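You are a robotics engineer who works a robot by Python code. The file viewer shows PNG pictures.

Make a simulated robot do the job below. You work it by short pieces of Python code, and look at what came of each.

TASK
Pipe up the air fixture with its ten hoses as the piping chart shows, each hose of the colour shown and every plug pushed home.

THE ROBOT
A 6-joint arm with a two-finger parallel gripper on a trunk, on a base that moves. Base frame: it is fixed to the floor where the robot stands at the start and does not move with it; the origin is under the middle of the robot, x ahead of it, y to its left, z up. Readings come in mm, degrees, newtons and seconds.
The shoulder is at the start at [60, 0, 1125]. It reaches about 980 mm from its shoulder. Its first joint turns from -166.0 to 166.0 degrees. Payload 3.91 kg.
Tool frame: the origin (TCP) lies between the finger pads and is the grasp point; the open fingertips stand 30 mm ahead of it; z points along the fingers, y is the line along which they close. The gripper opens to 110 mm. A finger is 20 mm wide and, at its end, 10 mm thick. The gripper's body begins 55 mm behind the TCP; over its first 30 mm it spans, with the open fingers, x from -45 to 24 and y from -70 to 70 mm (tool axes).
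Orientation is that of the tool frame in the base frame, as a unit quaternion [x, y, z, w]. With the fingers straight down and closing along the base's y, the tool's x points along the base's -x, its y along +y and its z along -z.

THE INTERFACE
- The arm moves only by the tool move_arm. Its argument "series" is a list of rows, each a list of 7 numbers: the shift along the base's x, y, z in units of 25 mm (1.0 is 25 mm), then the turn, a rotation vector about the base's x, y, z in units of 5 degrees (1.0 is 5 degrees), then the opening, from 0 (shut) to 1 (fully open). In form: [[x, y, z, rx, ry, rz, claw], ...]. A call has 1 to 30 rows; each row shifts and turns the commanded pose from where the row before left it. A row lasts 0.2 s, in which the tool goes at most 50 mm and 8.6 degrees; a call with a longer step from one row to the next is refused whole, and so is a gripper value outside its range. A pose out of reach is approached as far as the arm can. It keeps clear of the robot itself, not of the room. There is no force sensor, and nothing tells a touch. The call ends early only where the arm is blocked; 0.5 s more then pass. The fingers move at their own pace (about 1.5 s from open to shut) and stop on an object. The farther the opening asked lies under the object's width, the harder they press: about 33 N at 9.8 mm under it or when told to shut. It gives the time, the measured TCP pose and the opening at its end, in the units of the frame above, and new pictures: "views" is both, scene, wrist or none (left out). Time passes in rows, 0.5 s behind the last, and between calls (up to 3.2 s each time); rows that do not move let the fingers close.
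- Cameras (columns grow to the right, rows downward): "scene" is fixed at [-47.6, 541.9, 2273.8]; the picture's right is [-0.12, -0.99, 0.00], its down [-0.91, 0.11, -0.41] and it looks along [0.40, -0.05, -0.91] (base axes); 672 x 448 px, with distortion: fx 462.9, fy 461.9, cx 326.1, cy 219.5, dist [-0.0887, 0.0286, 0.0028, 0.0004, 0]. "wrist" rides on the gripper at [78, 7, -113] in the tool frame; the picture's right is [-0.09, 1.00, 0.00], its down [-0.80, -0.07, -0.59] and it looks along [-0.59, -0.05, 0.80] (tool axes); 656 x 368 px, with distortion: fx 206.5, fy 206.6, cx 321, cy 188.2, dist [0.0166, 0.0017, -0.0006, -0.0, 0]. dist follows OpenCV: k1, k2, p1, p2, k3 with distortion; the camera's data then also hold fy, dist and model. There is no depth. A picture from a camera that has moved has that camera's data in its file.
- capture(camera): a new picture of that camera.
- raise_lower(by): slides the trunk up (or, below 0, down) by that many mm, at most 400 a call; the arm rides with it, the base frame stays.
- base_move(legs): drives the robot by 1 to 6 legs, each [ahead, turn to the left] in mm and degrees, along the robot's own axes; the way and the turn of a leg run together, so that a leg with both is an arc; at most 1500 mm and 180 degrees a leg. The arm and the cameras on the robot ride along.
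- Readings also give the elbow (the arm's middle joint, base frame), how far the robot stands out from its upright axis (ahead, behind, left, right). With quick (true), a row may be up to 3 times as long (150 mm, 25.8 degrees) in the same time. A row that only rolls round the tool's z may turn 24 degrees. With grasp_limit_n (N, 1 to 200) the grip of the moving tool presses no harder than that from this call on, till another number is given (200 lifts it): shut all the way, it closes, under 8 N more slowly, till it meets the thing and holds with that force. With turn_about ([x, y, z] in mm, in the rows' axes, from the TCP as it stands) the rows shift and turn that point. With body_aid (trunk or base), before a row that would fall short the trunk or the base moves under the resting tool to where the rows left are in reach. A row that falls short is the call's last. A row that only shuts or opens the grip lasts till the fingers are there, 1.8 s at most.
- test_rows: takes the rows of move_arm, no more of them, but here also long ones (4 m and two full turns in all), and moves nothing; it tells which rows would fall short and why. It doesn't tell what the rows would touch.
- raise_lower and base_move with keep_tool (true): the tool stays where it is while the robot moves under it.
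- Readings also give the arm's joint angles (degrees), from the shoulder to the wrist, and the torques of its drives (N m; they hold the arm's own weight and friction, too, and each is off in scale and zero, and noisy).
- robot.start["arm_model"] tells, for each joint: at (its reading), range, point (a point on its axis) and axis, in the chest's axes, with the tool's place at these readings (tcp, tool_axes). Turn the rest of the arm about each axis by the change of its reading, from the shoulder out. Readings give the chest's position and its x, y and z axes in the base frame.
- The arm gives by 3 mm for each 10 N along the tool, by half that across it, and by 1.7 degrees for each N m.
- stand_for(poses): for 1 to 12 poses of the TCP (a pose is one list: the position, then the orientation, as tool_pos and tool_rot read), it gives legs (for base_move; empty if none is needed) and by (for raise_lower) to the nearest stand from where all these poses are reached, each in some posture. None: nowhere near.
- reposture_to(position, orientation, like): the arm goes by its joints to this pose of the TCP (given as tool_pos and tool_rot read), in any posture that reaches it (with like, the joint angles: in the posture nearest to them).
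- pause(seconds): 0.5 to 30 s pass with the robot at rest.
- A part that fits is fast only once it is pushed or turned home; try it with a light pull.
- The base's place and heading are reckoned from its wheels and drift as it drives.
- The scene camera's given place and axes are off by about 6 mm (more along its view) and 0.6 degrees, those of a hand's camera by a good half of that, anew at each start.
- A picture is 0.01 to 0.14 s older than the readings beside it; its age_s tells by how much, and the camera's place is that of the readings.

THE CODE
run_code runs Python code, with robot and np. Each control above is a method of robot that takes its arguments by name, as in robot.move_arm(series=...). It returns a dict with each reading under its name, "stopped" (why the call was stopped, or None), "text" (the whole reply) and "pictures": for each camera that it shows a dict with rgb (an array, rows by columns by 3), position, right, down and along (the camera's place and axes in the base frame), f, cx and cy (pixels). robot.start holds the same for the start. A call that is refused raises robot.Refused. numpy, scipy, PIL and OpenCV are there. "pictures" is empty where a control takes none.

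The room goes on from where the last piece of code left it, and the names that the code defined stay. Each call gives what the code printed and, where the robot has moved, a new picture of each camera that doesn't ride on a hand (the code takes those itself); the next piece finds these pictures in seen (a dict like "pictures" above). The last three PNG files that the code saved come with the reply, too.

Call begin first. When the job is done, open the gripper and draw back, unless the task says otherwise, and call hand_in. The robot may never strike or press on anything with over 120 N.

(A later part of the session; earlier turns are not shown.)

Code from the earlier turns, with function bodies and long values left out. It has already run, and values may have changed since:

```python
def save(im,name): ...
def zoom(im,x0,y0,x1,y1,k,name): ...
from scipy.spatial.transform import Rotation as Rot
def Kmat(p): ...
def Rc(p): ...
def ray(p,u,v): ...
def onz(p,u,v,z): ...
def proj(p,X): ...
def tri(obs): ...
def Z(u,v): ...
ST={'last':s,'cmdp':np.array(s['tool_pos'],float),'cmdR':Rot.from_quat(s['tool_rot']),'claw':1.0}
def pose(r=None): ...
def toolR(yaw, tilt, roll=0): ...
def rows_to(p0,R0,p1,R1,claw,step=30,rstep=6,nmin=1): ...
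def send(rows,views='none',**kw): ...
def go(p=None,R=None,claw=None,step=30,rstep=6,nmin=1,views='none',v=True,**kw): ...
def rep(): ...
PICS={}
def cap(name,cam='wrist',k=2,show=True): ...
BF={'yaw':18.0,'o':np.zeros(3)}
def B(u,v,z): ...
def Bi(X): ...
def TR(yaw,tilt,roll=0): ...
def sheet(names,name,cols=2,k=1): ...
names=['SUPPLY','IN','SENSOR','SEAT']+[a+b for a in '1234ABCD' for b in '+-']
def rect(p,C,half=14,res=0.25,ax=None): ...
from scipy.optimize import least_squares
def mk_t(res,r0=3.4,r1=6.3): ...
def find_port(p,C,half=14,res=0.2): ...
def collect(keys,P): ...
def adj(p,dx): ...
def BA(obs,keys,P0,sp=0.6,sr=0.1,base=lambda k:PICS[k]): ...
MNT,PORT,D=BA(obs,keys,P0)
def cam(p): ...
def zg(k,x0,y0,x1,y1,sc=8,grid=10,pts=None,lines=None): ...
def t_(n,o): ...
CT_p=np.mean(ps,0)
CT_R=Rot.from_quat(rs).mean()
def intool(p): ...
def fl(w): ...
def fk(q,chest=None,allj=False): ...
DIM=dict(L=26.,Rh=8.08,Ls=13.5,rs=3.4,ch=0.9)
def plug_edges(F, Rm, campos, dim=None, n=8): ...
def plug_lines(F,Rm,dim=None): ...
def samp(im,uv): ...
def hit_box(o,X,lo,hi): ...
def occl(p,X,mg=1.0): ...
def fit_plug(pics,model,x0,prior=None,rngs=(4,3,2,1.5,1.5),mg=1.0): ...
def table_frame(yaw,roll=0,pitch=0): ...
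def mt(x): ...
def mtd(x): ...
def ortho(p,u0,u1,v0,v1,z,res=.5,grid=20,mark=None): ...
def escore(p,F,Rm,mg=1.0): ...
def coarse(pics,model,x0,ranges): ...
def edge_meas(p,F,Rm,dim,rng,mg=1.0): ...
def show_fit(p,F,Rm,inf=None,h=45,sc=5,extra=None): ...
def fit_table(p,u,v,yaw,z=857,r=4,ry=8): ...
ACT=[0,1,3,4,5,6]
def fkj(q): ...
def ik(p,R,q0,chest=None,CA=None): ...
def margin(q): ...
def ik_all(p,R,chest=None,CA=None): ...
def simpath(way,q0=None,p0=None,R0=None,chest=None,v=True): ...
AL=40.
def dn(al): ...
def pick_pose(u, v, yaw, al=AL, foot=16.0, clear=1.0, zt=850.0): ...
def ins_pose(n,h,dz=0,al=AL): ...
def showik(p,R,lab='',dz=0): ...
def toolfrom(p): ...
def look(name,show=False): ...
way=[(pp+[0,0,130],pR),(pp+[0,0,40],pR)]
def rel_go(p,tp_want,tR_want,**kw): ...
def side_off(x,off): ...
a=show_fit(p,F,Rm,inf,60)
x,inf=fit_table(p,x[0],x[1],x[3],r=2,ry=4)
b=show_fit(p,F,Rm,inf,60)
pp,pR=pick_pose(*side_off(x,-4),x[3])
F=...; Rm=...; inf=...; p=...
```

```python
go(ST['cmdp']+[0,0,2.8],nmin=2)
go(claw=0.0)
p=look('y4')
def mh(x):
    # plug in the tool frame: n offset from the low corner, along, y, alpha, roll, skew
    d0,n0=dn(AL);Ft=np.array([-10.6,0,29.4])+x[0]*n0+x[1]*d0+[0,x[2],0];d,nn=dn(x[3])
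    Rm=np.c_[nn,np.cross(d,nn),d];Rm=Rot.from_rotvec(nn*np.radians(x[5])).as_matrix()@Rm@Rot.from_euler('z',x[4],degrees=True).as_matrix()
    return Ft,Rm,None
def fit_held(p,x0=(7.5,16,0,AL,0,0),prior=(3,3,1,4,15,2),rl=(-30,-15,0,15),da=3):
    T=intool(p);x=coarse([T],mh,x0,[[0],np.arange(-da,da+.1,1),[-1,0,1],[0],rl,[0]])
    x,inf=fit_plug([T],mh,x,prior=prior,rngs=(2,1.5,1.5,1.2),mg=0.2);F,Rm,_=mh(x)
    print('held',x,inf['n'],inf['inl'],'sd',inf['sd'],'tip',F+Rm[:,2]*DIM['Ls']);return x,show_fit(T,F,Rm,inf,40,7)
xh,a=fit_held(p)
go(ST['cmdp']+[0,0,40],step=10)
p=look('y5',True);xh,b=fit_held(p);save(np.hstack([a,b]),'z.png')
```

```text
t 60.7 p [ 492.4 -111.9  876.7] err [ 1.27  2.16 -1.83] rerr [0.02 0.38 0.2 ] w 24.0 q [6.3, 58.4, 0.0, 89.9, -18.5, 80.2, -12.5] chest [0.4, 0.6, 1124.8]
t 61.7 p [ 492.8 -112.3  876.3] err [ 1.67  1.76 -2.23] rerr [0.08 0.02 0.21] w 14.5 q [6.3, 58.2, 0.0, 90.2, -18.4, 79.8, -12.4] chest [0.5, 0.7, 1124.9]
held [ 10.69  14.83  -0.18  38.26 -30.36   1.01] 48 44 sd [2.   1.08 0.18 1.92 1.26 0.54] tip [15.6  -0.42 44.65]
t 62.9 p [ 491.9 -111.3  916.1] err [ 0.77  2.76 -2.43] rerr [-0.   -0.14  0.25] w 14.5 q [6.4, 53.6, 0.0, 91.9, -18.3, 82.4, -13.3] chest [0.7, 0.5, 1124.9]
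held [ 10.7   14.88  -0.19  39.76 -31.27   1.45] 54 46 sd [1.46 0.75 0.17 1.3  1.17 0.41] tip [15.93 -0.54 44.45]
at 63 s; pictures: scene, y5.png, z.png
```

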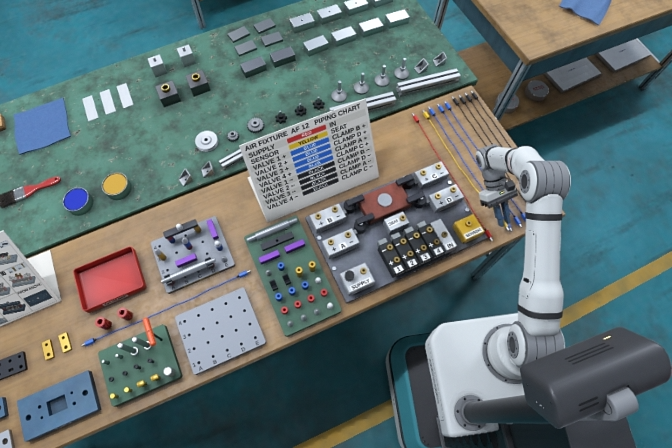

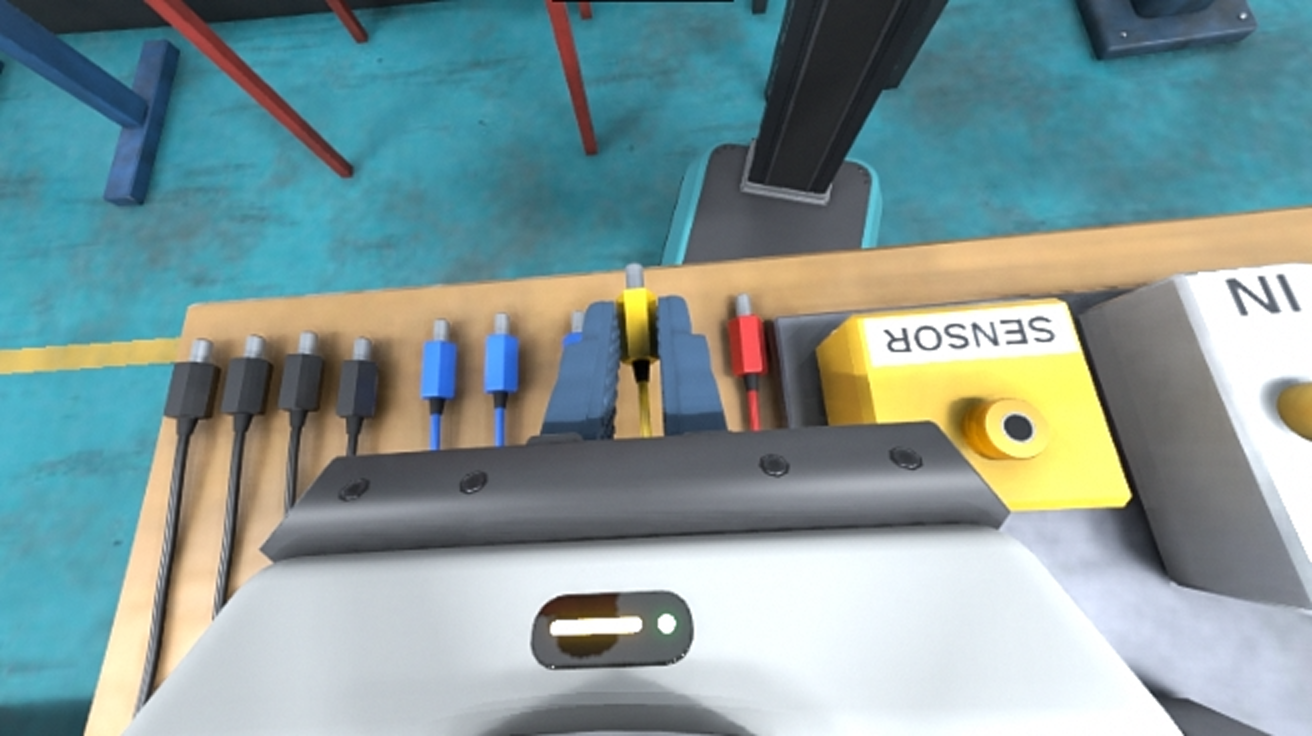

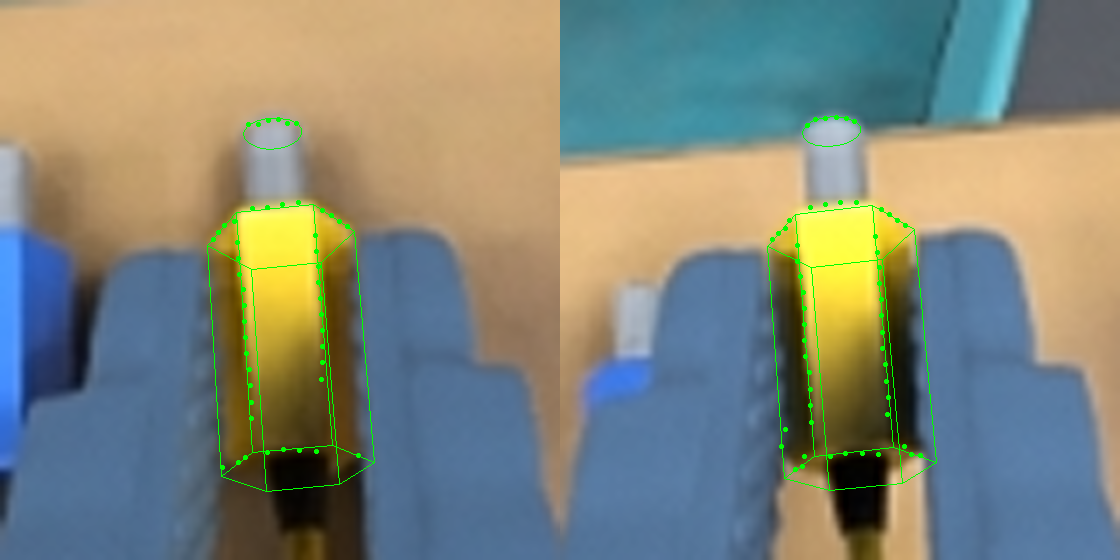

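```python
pi_,Ri=ins_pose('SENSOR',-90,60)
print(Bi(pi_))
p1=B(450,-240,1000)
way=[(p1,ST['cmdR']),(B(460,-190,1020),Ri),(pi_,Ri)]
print(simpath(way))
go(*way[0],step=20);cap('sc1','scene',show=False)
go(*way[1],step=20);go(*way[2],step=15)
p=look('y6',True);cap('sc2','scene',show=False)
save(np.hstack([zg('sc1',380,70,580,270,3,0),zg('sc2',380,70,580,270,3,0)]),'z.png')
xh,b=fit_held(p,(7,16,0,AL,30,0),prior=(.3,3,1,1.5,15,2),rl=(-30,-15,0,15));save(b,'z2.png')
```

```text
[ 461.79 -121.75 1004.24]
  q [  4  46   0  91 -17  91 -15] margin 24 err 0.0 jump 2 min|q6| 84
  q [-12  23   0 128 -63  46 137] margin 19 err 0.0 jump 8 min|q6| 41
  q [-22  25   0 128 -59  49 142] margin 19 err 0.0 jump 3 min|q6| 47
(np.True_, array([-21.55,  24.67,   0.  , 128.02, -58.64,  48.68, 142.46]))
t 64.4 p [501.8 -91.3 997.8] err [ 0.31  1.49 -2.2 ] rerr [0.08 0.02 0.21] w 14.4 q [4.2, 46.1, 0.0, 91.1, -16.5, 90.9, -14.5] chest [0.9, 0.5, 1124.9]
t 68.8 p [ 496.6  -40.5 1019.7] err [ 0.69  1.6  -0.3 ] rerr [0.06 0.04 0.32] w 14.5 q [-12.0, 22.8, 0.0, 127.8, -63.5, 45.4, 136.8] chest [0.6, 0.5, 1125.0]
t 70.3 p [ 477.2   24.1 1002.1] err [ 0.21  0.6  -2.14] rerr [ 0.09  0.05 -0.12] w 14.5 q [-21.7, 25.1, 0.0, 127.8, -58.5, 48.5, 142.7] chest [0.8, 0.4, 1124.9]
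held [ 7.06 16.85 -0.37 40.78 29.13  0.85] 49 45 sd [0.31 0.19 0.18 0.83 1.61 0.55] tip [14.59 -0.58 48.14]
at 70 s; pictures: scene, y6.png, z.png, z2.png
```

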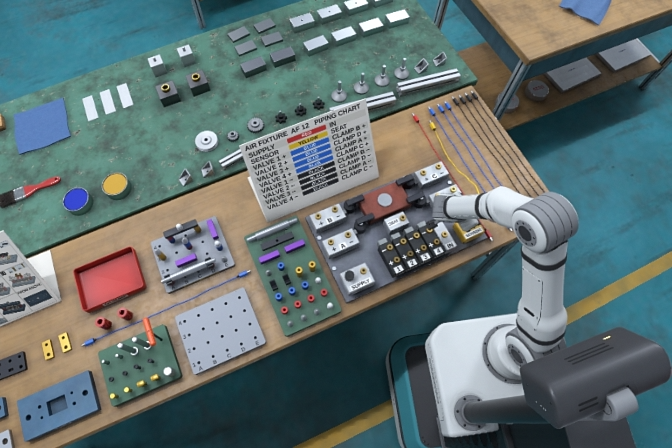

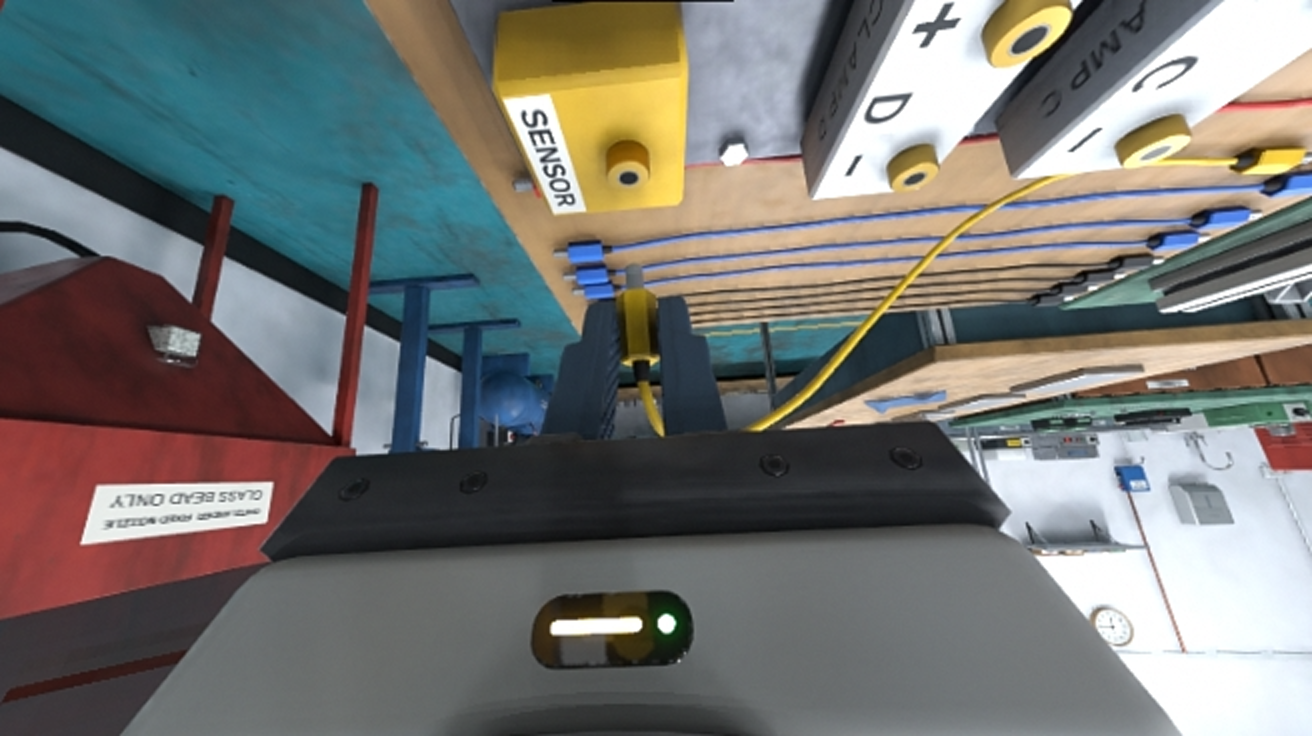

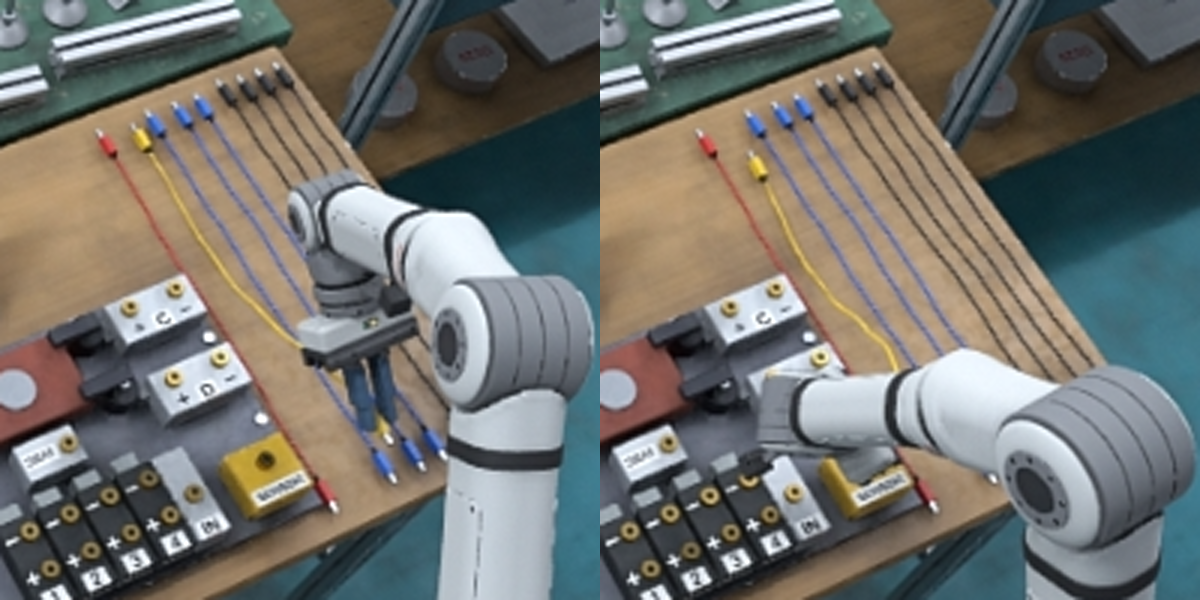

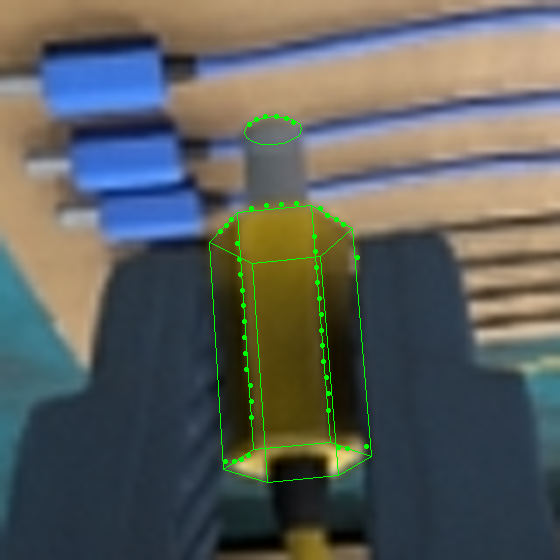

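```python
USED=set()
def localize(p,v=True,thr=0.8,tol=3.5):
    ob=[]
    for n in names:
        if n in USED: continue
        C=PORT[n];d=p['position']-C
        if d[2]/np.linalg.norm(d)<0.25 or (C-p['position'])@p['along']<20: continue
        ring=C+6*np.c_[np.cos(np.arange(6)),np.sin(np.arange(6)),np.zeros(6)]
        if occl(p,ring).any(): continue
        f=find_port(p,C,half=12)
        if f and f[1]>thr and f[2]>35 and np.linalg.norm(proj(p,C)[0]-f[0])<tol: ob.append((n,f[0],f[1]))
    mp,mR=p['tool'];cp=mp+mR.apply(CT_p)
    def f(x):
        q=adj(p,x);o=[x[:3]/.55,x[3:]/np.radians(.08),(q['position']-cp)/1.0]
        if ob: o.append((proj(q,[PORT[n] for n,_,_ in ob])-[uv for _,uv,_ in ob]).ravel()/.15)
        return np.concatenate(o)
    so=least_squares(f,np.zeros(6),loss='soft_l1',f_scale=2,x_scale=[1,1,1,.005,.005,.005]);q=adj(p,so.x)
    if v: print('loc',[(n,round(float(c),2)) for n,_,c in ob],'shift',q['position']-p['position'],'res px',np.round(so.fun[9:]*.15,2))
    q['nloc']=[n for n,_,_ in ob];return q
def want(n,xh,h,gap):
    # tool pose with the plug upright and its tip 'gap' above the port's top
    F,Rm,_=mh(xh);R=TR(h,xh[3]);d=R.apply(Rm[:,2]);c=np.cross(d,[0,0,-1.]);R=Rot.from_rotvec(c*0.5)*R
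    return PORT[n]+[0,0,gap]-R.apply(F+Rm[:,2]*DIM['Ls']),R
def tip_err(q,n,xh):
    F,Rm,_=mh(xh);tp,tR=toolfrom(q);return Bi(tp+tR.apply(F+Rm[:,2]*DIM['Ls']))-Bi(PORT[n])
def port_view(q,n,xh,h=40,sc=7):
    a=np.linspace(0,2*np.pi,25);C=np.c_[np.cos(a),np.sin(a),0*a];F,Rm,_=mh(xh);T=intool(q)
    c=proj(T,F+Rm[:,2]*8)[0].astype(int)
    return zg(q,c[0]-h,c[1]-h,c[0]+h,c[1]+h,sc,0,lines=[proj(q,PORT[n]+C*8.5),proj(T,plug_lines(F,Rm)[2])])
n='SENSOR';h=-90
q=localize(p);rel_go(q,*want(n,xh,h,20),step=10);q=localize(look('y7'));print(tip_err(q,n,xh));a=port_view(q,n,xh)
rel_go(q,*want(n,xh,h,7),step=5);q=localize(look('y8',True));print(tip_err(q,n,xh),ST['last']['joint torques']);b=port_view(q,n,xh)
save(np.hstack([a,b]),'z.png')
```

```text
loc [('SENSOR', 0.92), ('C-', 0.94), ('D+', 0.88), ('D-', 0.93)] shift [-0.03 -0.65 -1.57] res px [ 0.15 -0.13 -0.02 -0.01  0.03 -0.02 -0.22  0.1 ]
t 71.4 p [477.3  23.4 979.1] err [ 0.6   1.2  -2.67] rerr [ 0.35 -0.09  0.19] w 14.5 q [-21.8, 28.0, 0.0, 128.7, -63.2, 46.9, 148.4] chest [0.7, 0.5, 1125.0]
loc [('SENSOR', 0.92), ('C-', 0.95), ('D+', 0.91), ('D-', 0.94)] shift [ 0.38 -0.29 -0.13] res px [ 0.14  0.06 -0.1   0.02  0.16 -0.12 -0.29  0.08]
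[ 0.48 -0.01 20.7 ]
t 72.4 p [475.8  22.8 966.7] err [-0.65  0.64 -1.36] rerr [ 0.21 -0.02  0.23] w 14.5 q [-21.9, 30.1, 0.0, 128.4, -64.1, 46.5, 150.3] chest [0.7, 0.4, 1124.9]
loc [('SENSOR', 0.89), ('C-', 0.93), ('D+', 0.9), ('D-', 0.92)] shift [ 0.6   0.26 -0.75] res px [ 0.09  0.07 -0.2   0.06  0.13 -0.14 -0.03 -0.01]
[-0.22 -0.02  7.03] [-0.42, -16.56, -0.51, -3.43, -0.47, 0.45, 0.12]
at 72 s; pictures: scene, y8.png, z.png
```

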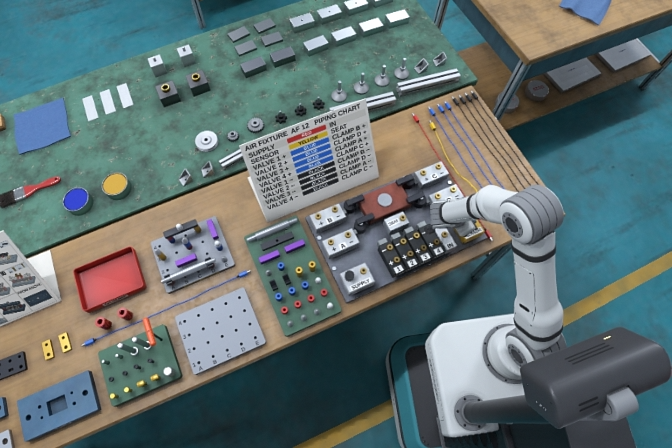

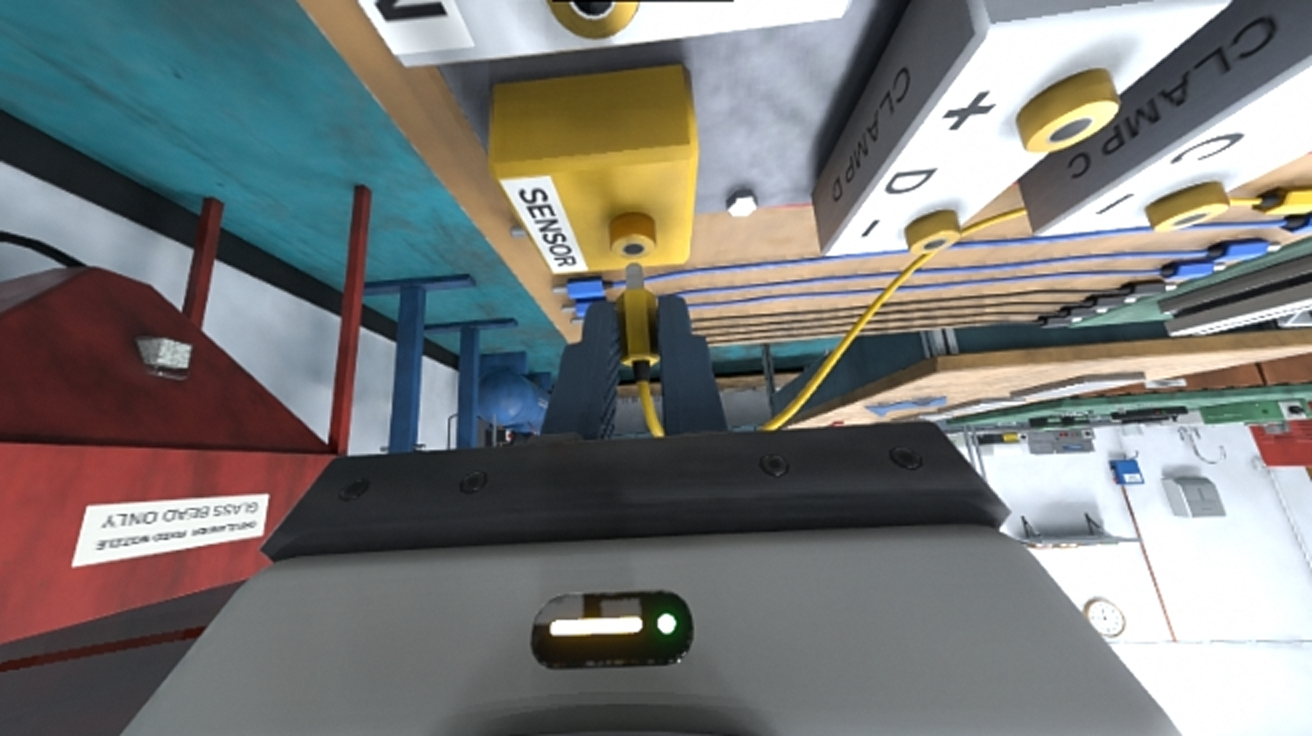

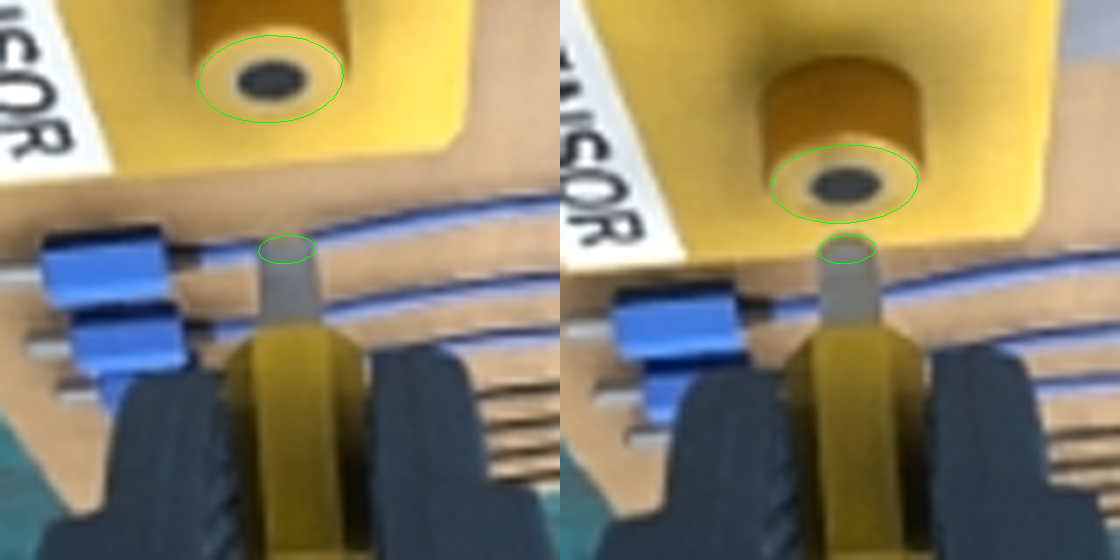

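```python
def force(t0,xh=None):
    q=ST['last']['joint angles'];x,Rm,A,Pp=fkj(q)
    if xh is not None: x=x+Rm@mh(xh)[0]
    J=np.cross(A,x-Pp)/1000;dt=(np.array(ST['last']['joint torques'])-t0)[ACT];Wg=1/np.array([.6,.8,.5,.2,.2,.1])
    f=-np.linalg.lstsq(J*Wg[:,None],dt*Wg,rcond=None)[0];return Rot.from_euler('z',-BF['yaw'],degrees=True).apply(f)
t0=np.array(ST['last']['joint torques']);e0=tip_err(q,n,xh);c0=ST['cmdp'].copy();ims=[];USED.add(n)
for dz in(5,3,3,3):
    go(ST['cmdp']+[0,0,-dz],step=1.5,v=False);q=localize(look('i'),False);e=tip_err(q,n,xh);f=force(t0,xh)
    print('cmd gap %.1f'%(e0[2]+ST['cmdp'][2]-c0[2]),'tip',e,'F',f,'w',ST['last']['width'],q['nloc']);ims.append(port_view(q,n,xh,30,6))
    if f[2]>9: break
save(np.hstack(ims),'z.png')
```

```text
cmd gap 2.0 tip [-1.06  0.59  1.75] F [ 0.97 -1.62 -1.24] w 14.4 ['C-', 'D+', 'D-']
cmd gap -1.0 tip [-0.9   0.89 -0.69] F [ 0.5  -0.99 -0.33] w 14.4 ['D-']
cmd gap -4.0 tip [-0.29  0.85 -2.89] F [0.86 0.74 0.93] w 14.4 ['D-']
cmd gap -7.0 tip [-0.25  0.4  -5.9 ] F [1.77 0.95 2.75] w 14.4 ['C-', 'D+', 'D-']
at 75 s; pictures: scene, z.png
```

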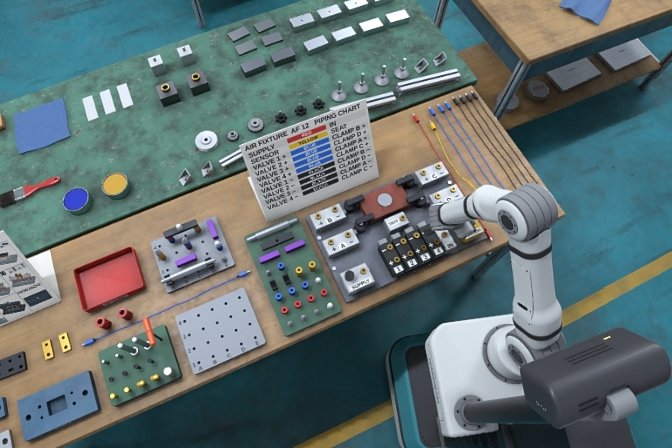

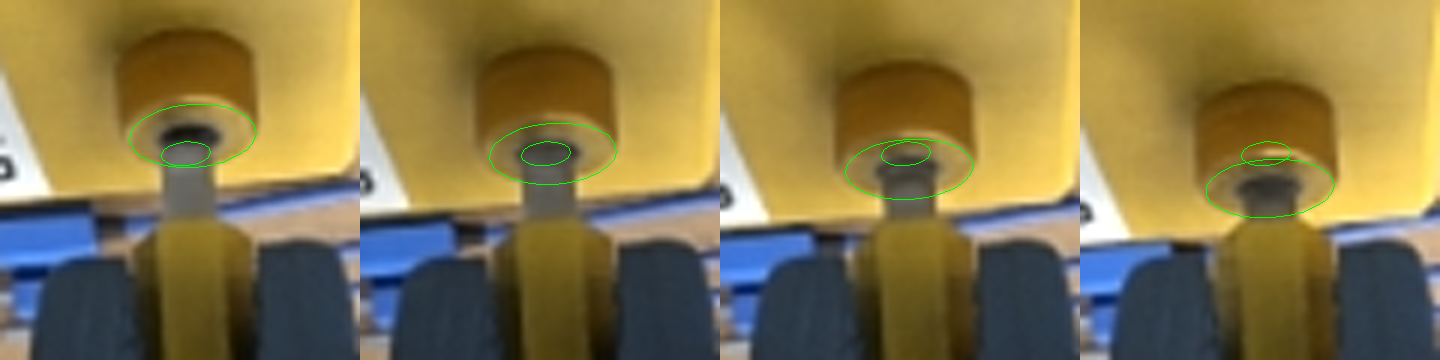

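```python
ims=[]
for dz in(2,2,2,2,2,2,2,2):
    go(ST['cmdp']+[0,0,-dz],step=1.,v=False);q=localize(look('i'),False);e=tip_err(q,n,xh);f=force(t0,xh)
    print('cmd gap %.1f'%(e0[2]+ST['cmdp'][2]-c0[2]),'tip',e,'F',f,'w',ST['last']['width'],q['nloc']);ims.append(port_view(q,n,xh,30,6))
    if f[2]>22: break
while len(ims)%4: ims.append(ims[0]*0)
save(np.vstack([np.hstack(ims[i:i+4]) for i in range(0,len(ims),4)]),'z.png')
```

```text
cmd gap -9.0 tip [-0.91  1.23 -6.68] F [ 1.35 -1.94  4.45] w 14.4 ['D-']
cmd gap -11.0 tip [-0.35  0.23 -7.66] F [ 0.67 -1.56  7.68] w 14.4 ['D+', 'D-']
cmd gap -13.0 tip [-0.54  0.82 -8.37] F [ 1.07 -2.33 10.53] w 14.4 ['D-']
cmd gap -15.0 tip [  0.09  -0.42 -11.68] F [ 0.72 -1.95  9.12] w 14.4 ['D+', 'D-']
cmd gap -17.0 tip [ -0.56   0.18 -13.09] F [ 1.95 -1.12  9.36] w 14.4 ['D+', 'D-']
cmd gap -19.0 tip [ -0.23  -0.26 -13.08] F [ 1.68 -1.2  14.95] w 14.4 ['D+', 'D-']
cmd gap -21.0 tip [  0.16  -0.78 -13.43] F [ 1.29 -3.91 21.95] w 14.4 ['D+', 'D-']
cmd gap -23.0 tip [  0.45  -1.29 -13.63] F [ 1.7  -4.96 26.95] w 14.5 ['D+', 'D-']
at 80 s; pictures: scene, z.png
```

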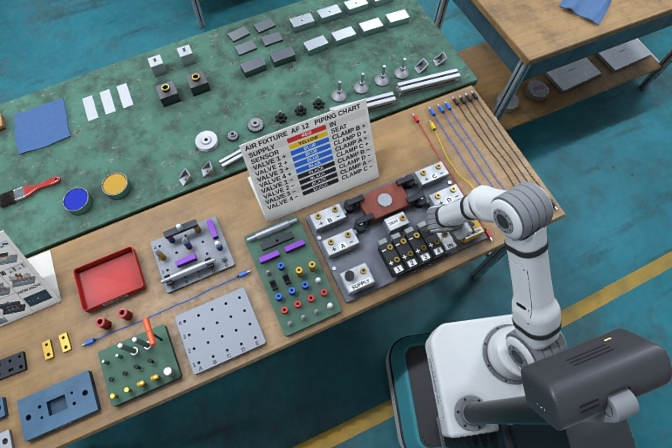

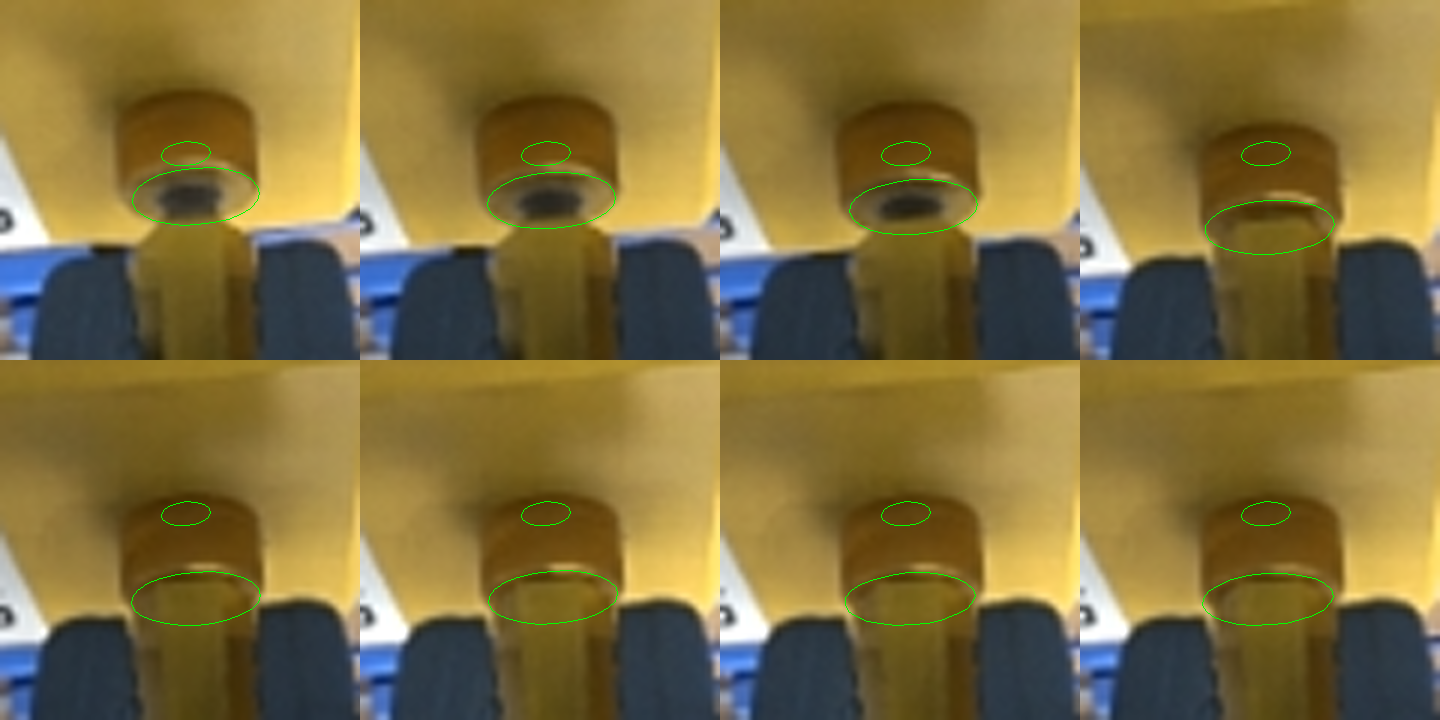

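```python
ims=[]
for g in(-14,-11.5,-10,-19,-14):
    go(c0+[0,0,g-e0[2]],step=2,v=False);q=localize(look('i'),False);e=tip_err(q,n,xh);f=force(t0,xh)
    print('cmd gap %.1f'%g,'tip',e,'F',f,'w',ST['last']['width'],q['nloc']);ims.append(port_view(q,n,xh,30,4))
save(np.hstack(ims),'z.png')
go(claw=30/110)
go(ST['cmdp']-ST['cmdR'].apply([0,0,45]),step=10);look('y9',True)
go(ST['cmdp']+[0,0,100]);look('y10',True)
```

```text
cmd gap -14.0 tip [ -0.91   0.22 -13.51] F [1.81 0.32 1.13] w 14.4 ['D-']
cmd gap -11.5 tip [ -0.88   0.22 -13.47] F [ 2.34  1.49 -6.28] w 14.4 ['D+', 'D-']
cmd gap -10.0 tip [ -0.75   0.31 -13.16] F [  1.89  -1.83 -11.68] w 14.4 ['D+', 'D-']
cmd gap -19.0 tip [ -0.73   0.61 -13.46] F [ 1.02 -2.64 11.71] w 14.4 ['D-']
cmd gap -14.0 tip [ -0.33  -0.41 -13.55] F [ 0.76 -1.62 -1.26] w 14.4 ['D+', 'D-']
t 85.3 p [477.2  22.6 945.2] err [ 0.75  0.44 -1.82] rerr [0.16 0.02 0.12] w 30.5 q [-21.9, 33.1, 0.0, 128.3, -66.6, 45.4, 153.9] chest [-0.3, -0.3, 1124.0]
t 86.8 p [466.2  50.4 980. ] err [-1.21  0.15 -0.99] rerr [0.12 0.05 0.2 ] w 30.5 q [-26.1, 28.4, 0.0, 128.0, -59.2, 49.0, 148.7] chest [-0.4, -0.3, 1124.0]
t 88.1 p [ 467.9   51.2 1079.5] err [ 0.49  0.95 -1.49] rerr [0.16 0.02 0.12] w 30.5 q [-26.0, 15.9, 0.0, 125.3, -49.9, 57.8, 133.3] chest [-0.3, -0.1, 1124.0]
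at 88 s; pictures: scene, z.png, y9.png, y10.png
```

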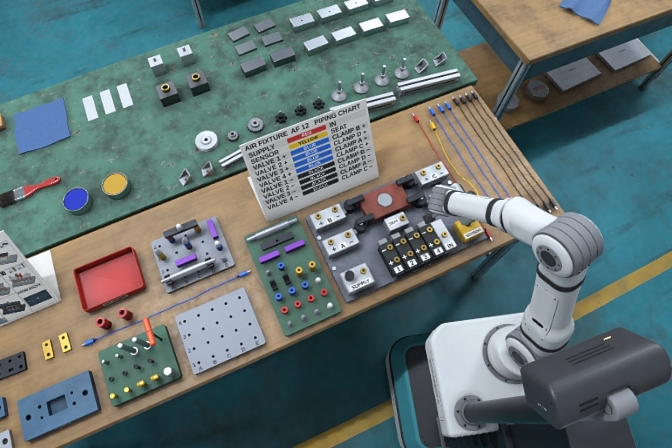

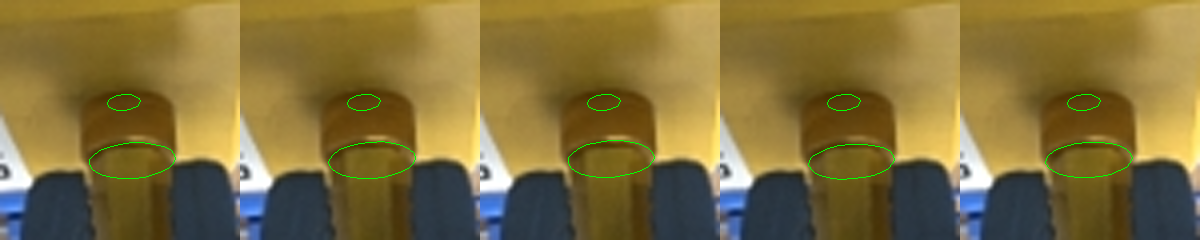

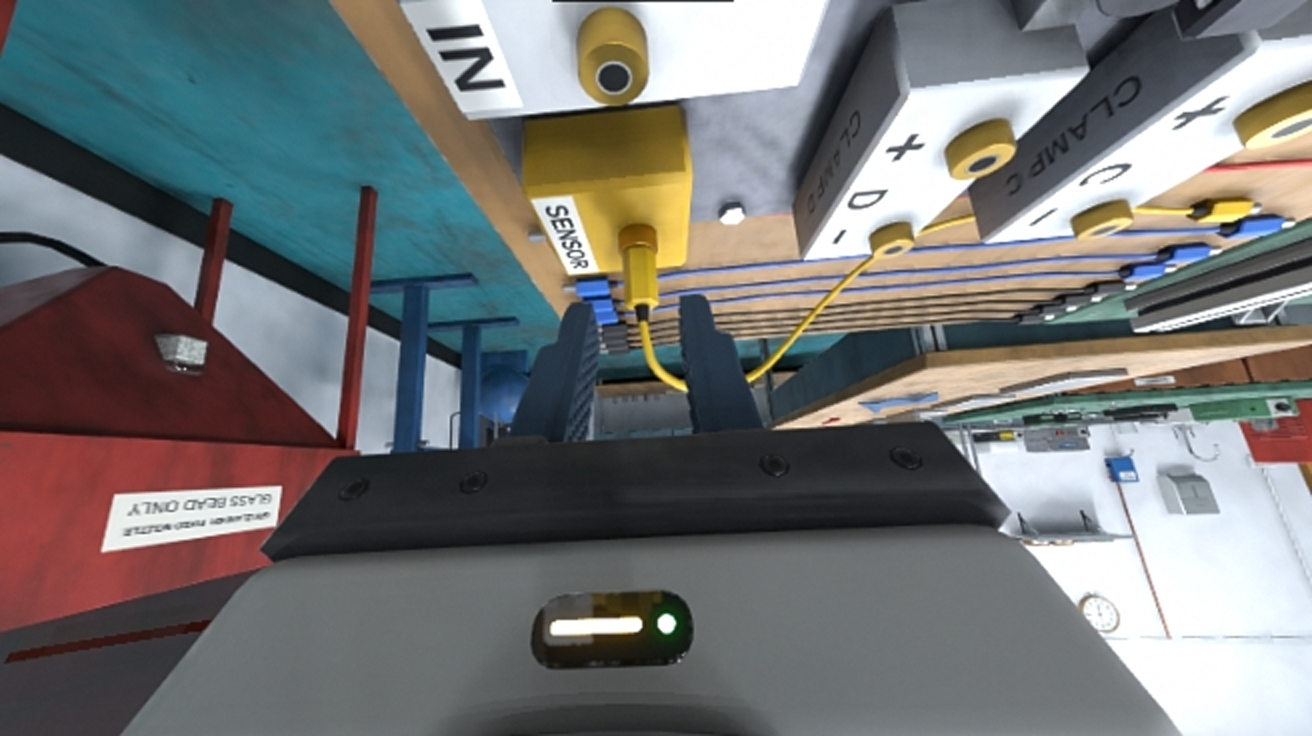

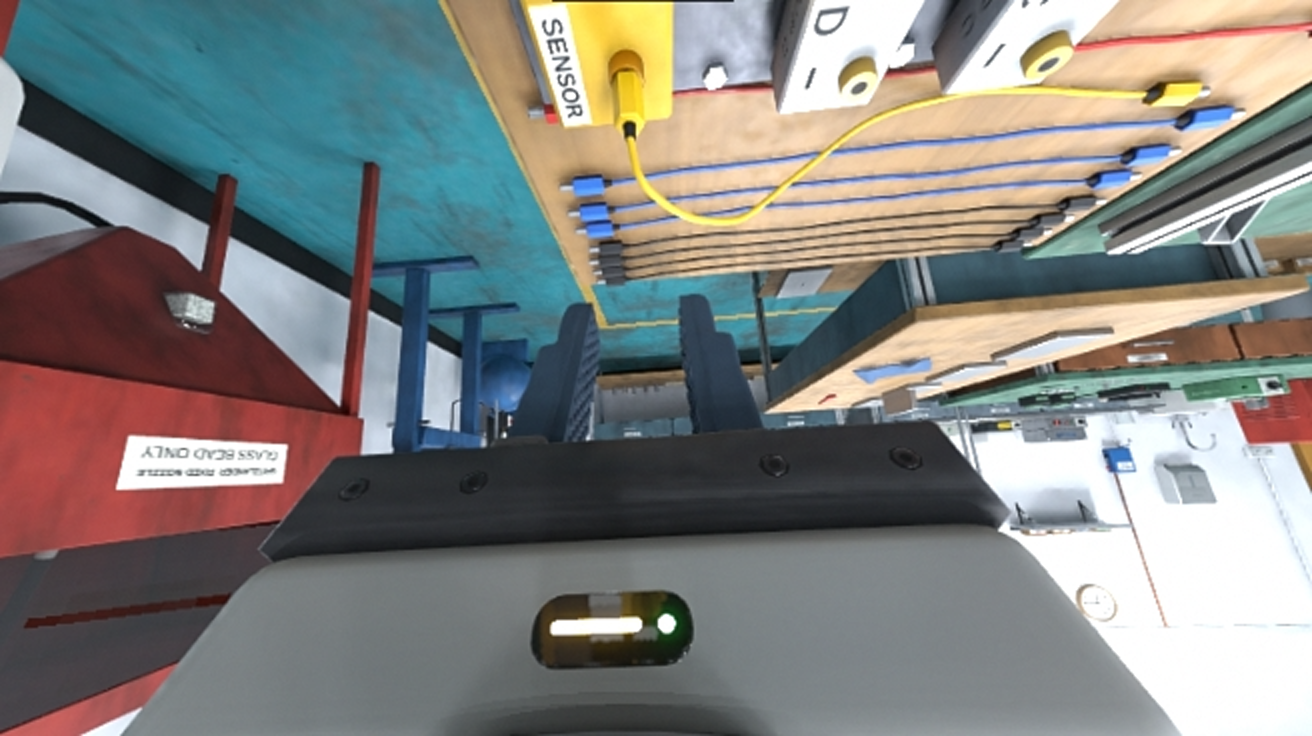

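```python
p=cam(PICS['y10']);print(Bi(onz(p,601,46.5,857)),Bi(onz(p,573,47.5,857)))
def jway(q1,n=8,lift=0,q0=None):
    q0=np.array(ST['last']['joint angles'] if q0 is None else q0,float);out=[]
    for i in range(1,n+1):
        t=i/n;p,R=fk(q0+(q1-q0)*t);out.append((p+[0,0,lift*4*t*(1-t)],R))
    return out
def run_way(way,step=30,rstep=7,claw=None,v=True):
    rows=[];p0,R0=ST['cmdp'],ST['cmdR'];claw=ST['claw'] if claw is None else claw
    for p1,R1 in way: rows+=rows_to(p0,R0,p1,R1,claw,step,rstep);p0,R0=np.array(p1,float),R1
    send(rows)
    if v: rep()
pp,pR=pick_pose(905,-258,3);showik(pp,pR);showik(pp+[0,0,50],pR);showik(pp+[0,0,150],pR)
q1=ik_all(pp+[0,0,130],pR)[0];way=jway(q1,6)[:-1]+[(pp+[0,0,130],pR),(pp+[0,0,50],pR)]
for a,b in way: print(Bi(a))
print(simpath(way))
```

```text
[ 895.42 -259.71  857.  ] [ 851.72 -254.37  857.  ]
 [([3, 72, 56, 78, 18, 87], 45), ([3, 72, 56, -102, -18, -93], 45)]
 [([3, 67, 59, 70, 19, 95], 50), ([3, 67, 59, -110, -19, -85], 50)]
 [([3, 59, 59, 52, 23, 114], 57), ([3, 59, 59, -128, -23, -66], 36)]
[ 516.09  -75.91 1043.22]
[ 588.04  -67.5  1017.22]
[ 670.42  -77.58 1002.49]
[ 753.02 -112.82  998.38]
[ 824.13 -174.78 1001.82]
[ 873.34 -259.66 1008.02]
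[ 873.34 -259.66  928.02]
  q [-21  23   0 114 -32  52 129] margin 24 err 0.0 jump 4 min|q6| 52
  q [-16  31   0 103 -15  46 126] margin 35 err 0.0 jump 4 min|q6| 46
  q [-11  38   0  93   3  40 122] margin 46 err 0.0 jump 4 min|q6| 40
  q [ -7  45   0  82  21  34 118] margin 51 err 0.0 jump 4 min|q6| 34
  q [ -2  53   0  71  38  28 114] margin 55 err 0.0 jump 4 min|q6| 28
  q [  3  60   0  60  56  22 110] margin 58 err 0.0 jump 4 min|q6| 22
  q [ 3 67  0 59 70 19 95] margin 51 err 0.0 jump 4 min|q6| 19
(np.True_, array([ 3.14, 67.03,  0.  , 58.73, 70.13, 19.15, 95.17]))
at 88 s; pictures: none, as the robot has not moved
```

```python
pp,pR=pick_pose(886,-258,-5)
q1=ik_all(pp+[0,0,160],pR)[0];way=jway(q1,6,lift=50)[:-1]+[(pp+[0,0,160],pR),(pp+[0,0,60],pR)]
print(simpath(way,v=False));run_way(way,claw=30/110)
p=look('y11',True);save(ortho(p,820,980,-420,-160,857,.25),'z.png')
```

```text
(np.True_, array([ 1.62, 62.02,  0.  , 67.9 , 85.12, 10.88, 85.74]))
t 93.5 p [893.   16.7 934.2] err [ 1.4   1.8  -3.82] rerr [-0.29 -0.28  0.05] w 30.5 q [1.4, 62.4, 0.0, 67.9, 88.6, 10.6, 82.1] chest [-0.4, -0.3, 1124.1]
at 93 s; pictures: scene, y11.png, z.png
```

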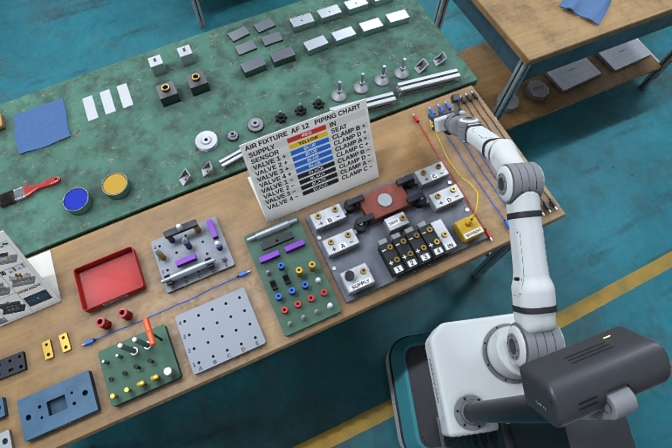

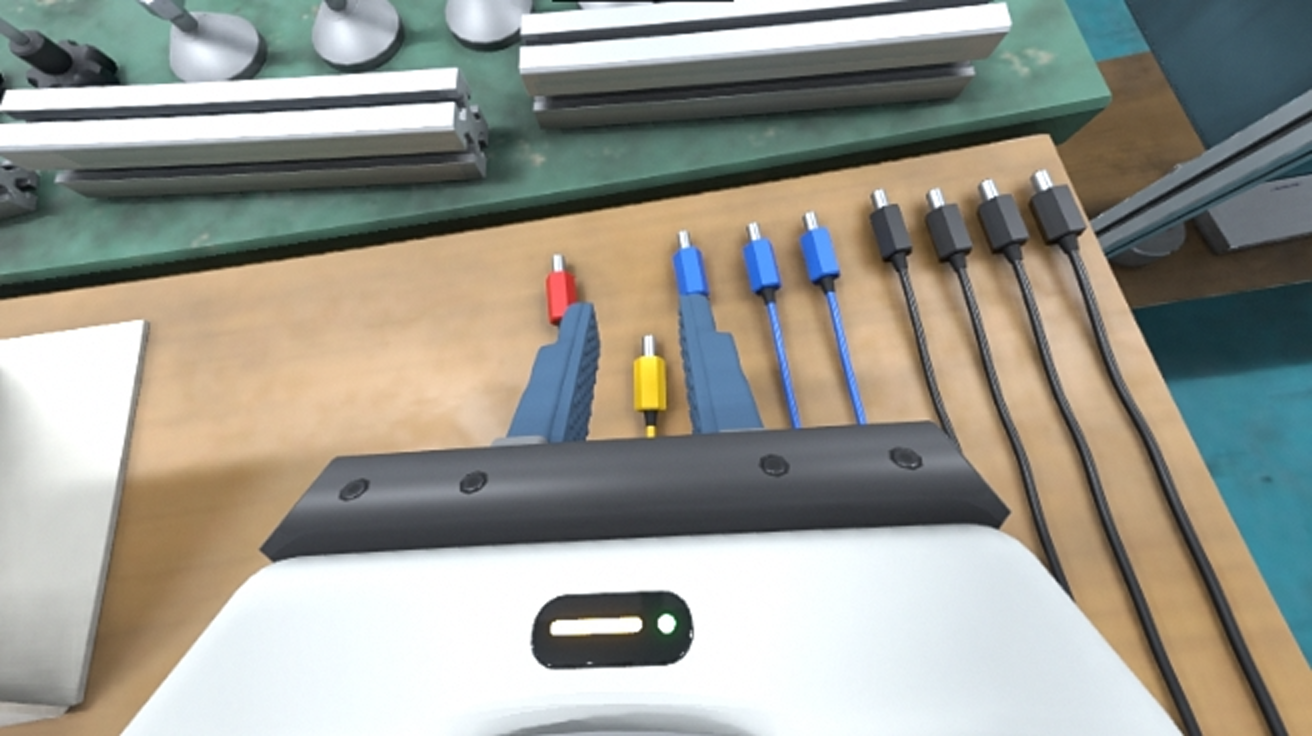

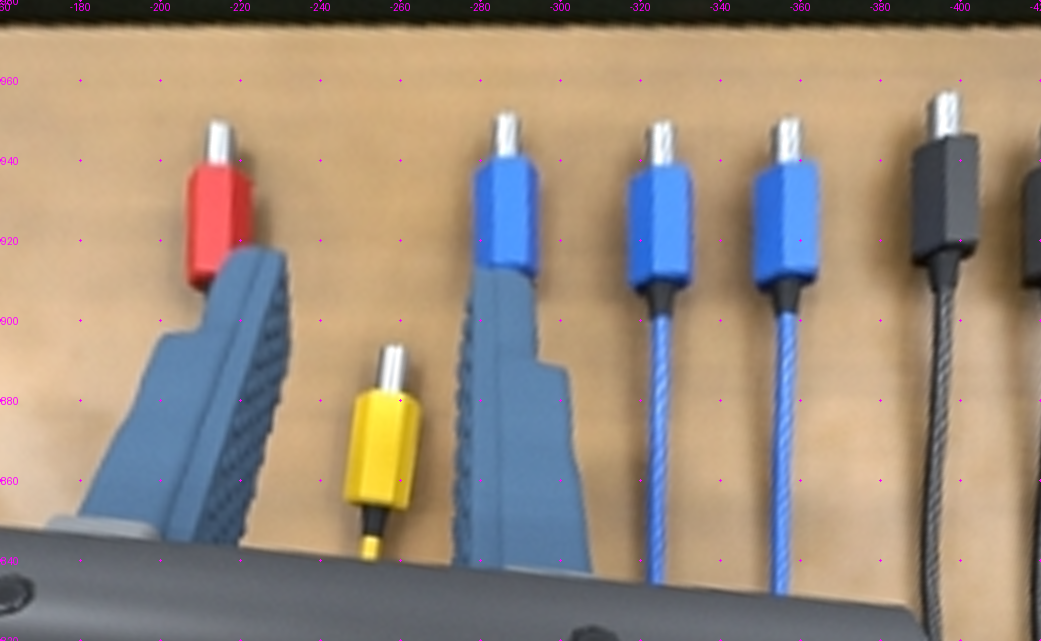

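```python
def zmeas(p): return 0.6*toolfrom(p)[0][2]+0.4*pose()[0][2]
def descend(u,v,yaw,off=0,op=24,foot=16.5,first=True,zt=850.):
    global HX
    ims=[];p=look('d0');x=[u,v,zt+7,yaw]
    if first:
        x,inf=fit_table(p,u,v,yaw,z=zt+7);print('fit',x,inf['n'],inf['inl']);ims.append(show_fit(p,*mt(x)[:2],inf,45,4))
    for hgt,st in((16,10),(2.5,5)):
        pp,pR=pick_pose(*side_off(x,off),x[3],foot=foot,clear=0,zt=zt);rel_go(p,pp+[0,0,hgt],pR,step=st,claw=op/110,v=False)
        p=look('d');xo=x;x,inf=fit_table(p,x[0],x[1],x[3],z=zt+7,r=3,ry=4);print('fit',x,inf['n'],inf['inl']);ims.append(show_fit(p,*mt(x)[:2],inf,45,4))
        if inf['inl']<25: save(np.hstack(ims),'z.png');raise RuntimeError('poor fit')
    pp,pR=pick_pose(*side_off(x,off),x[3],foot=foot,clear=0,zt=zt);dl=pp-toolfrom(p)[0];dl[2]=pp[2]-zmeas(p);print('left to go',Bi(dl)-Bi([0,0,0]))
    t0=np.array(ST['last']['joint torques'])
    go(ST['cmdp']+dl+[0,0,-1.3],step=2,v=False);p=look('d');f=force(t0);print('touch F',f,'over bench',zmeas(p)-pp[2])
    ST['n0']=7-max(0,zmeas(p)-pp[2]) if f[2]<2 else 7.
    ims.append(show_fit(p,*mt(x)[:2],None,45,4));save(np.hstack(ims),'z.png');return x,f
def grip(lift=40):
    global xh
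    go(ST['cmdp']+[0,0,.5],v=False);go(claw=0.0,v=False);go(ST['cmdp']+[0,0,lift],step=10,v=False);print('width',ST['last']['width'])
    p=look('h');xh,b=fit_held(p,(ST['n0'],16.5,0,AL,30,0),prior=(.3,3,1,1.2,15,2));save(b,'z2.png')
x,f=descend(881,-257.5,-6)
```

```text
fit [ 879.76 -257.08  857.     -7.42] 77 74
fit [ 880.23 -256.97  857.     -7.02] 70 62
fit [ 880.1  -256.85  857.     -7.01] 77 70
left to go [ 0.84 -0.04 -2.32]
touch F [ 2.5  -0.97  1.22] over bench 0.1364647640871226
at 97 s; pictures: scene, z.png
```

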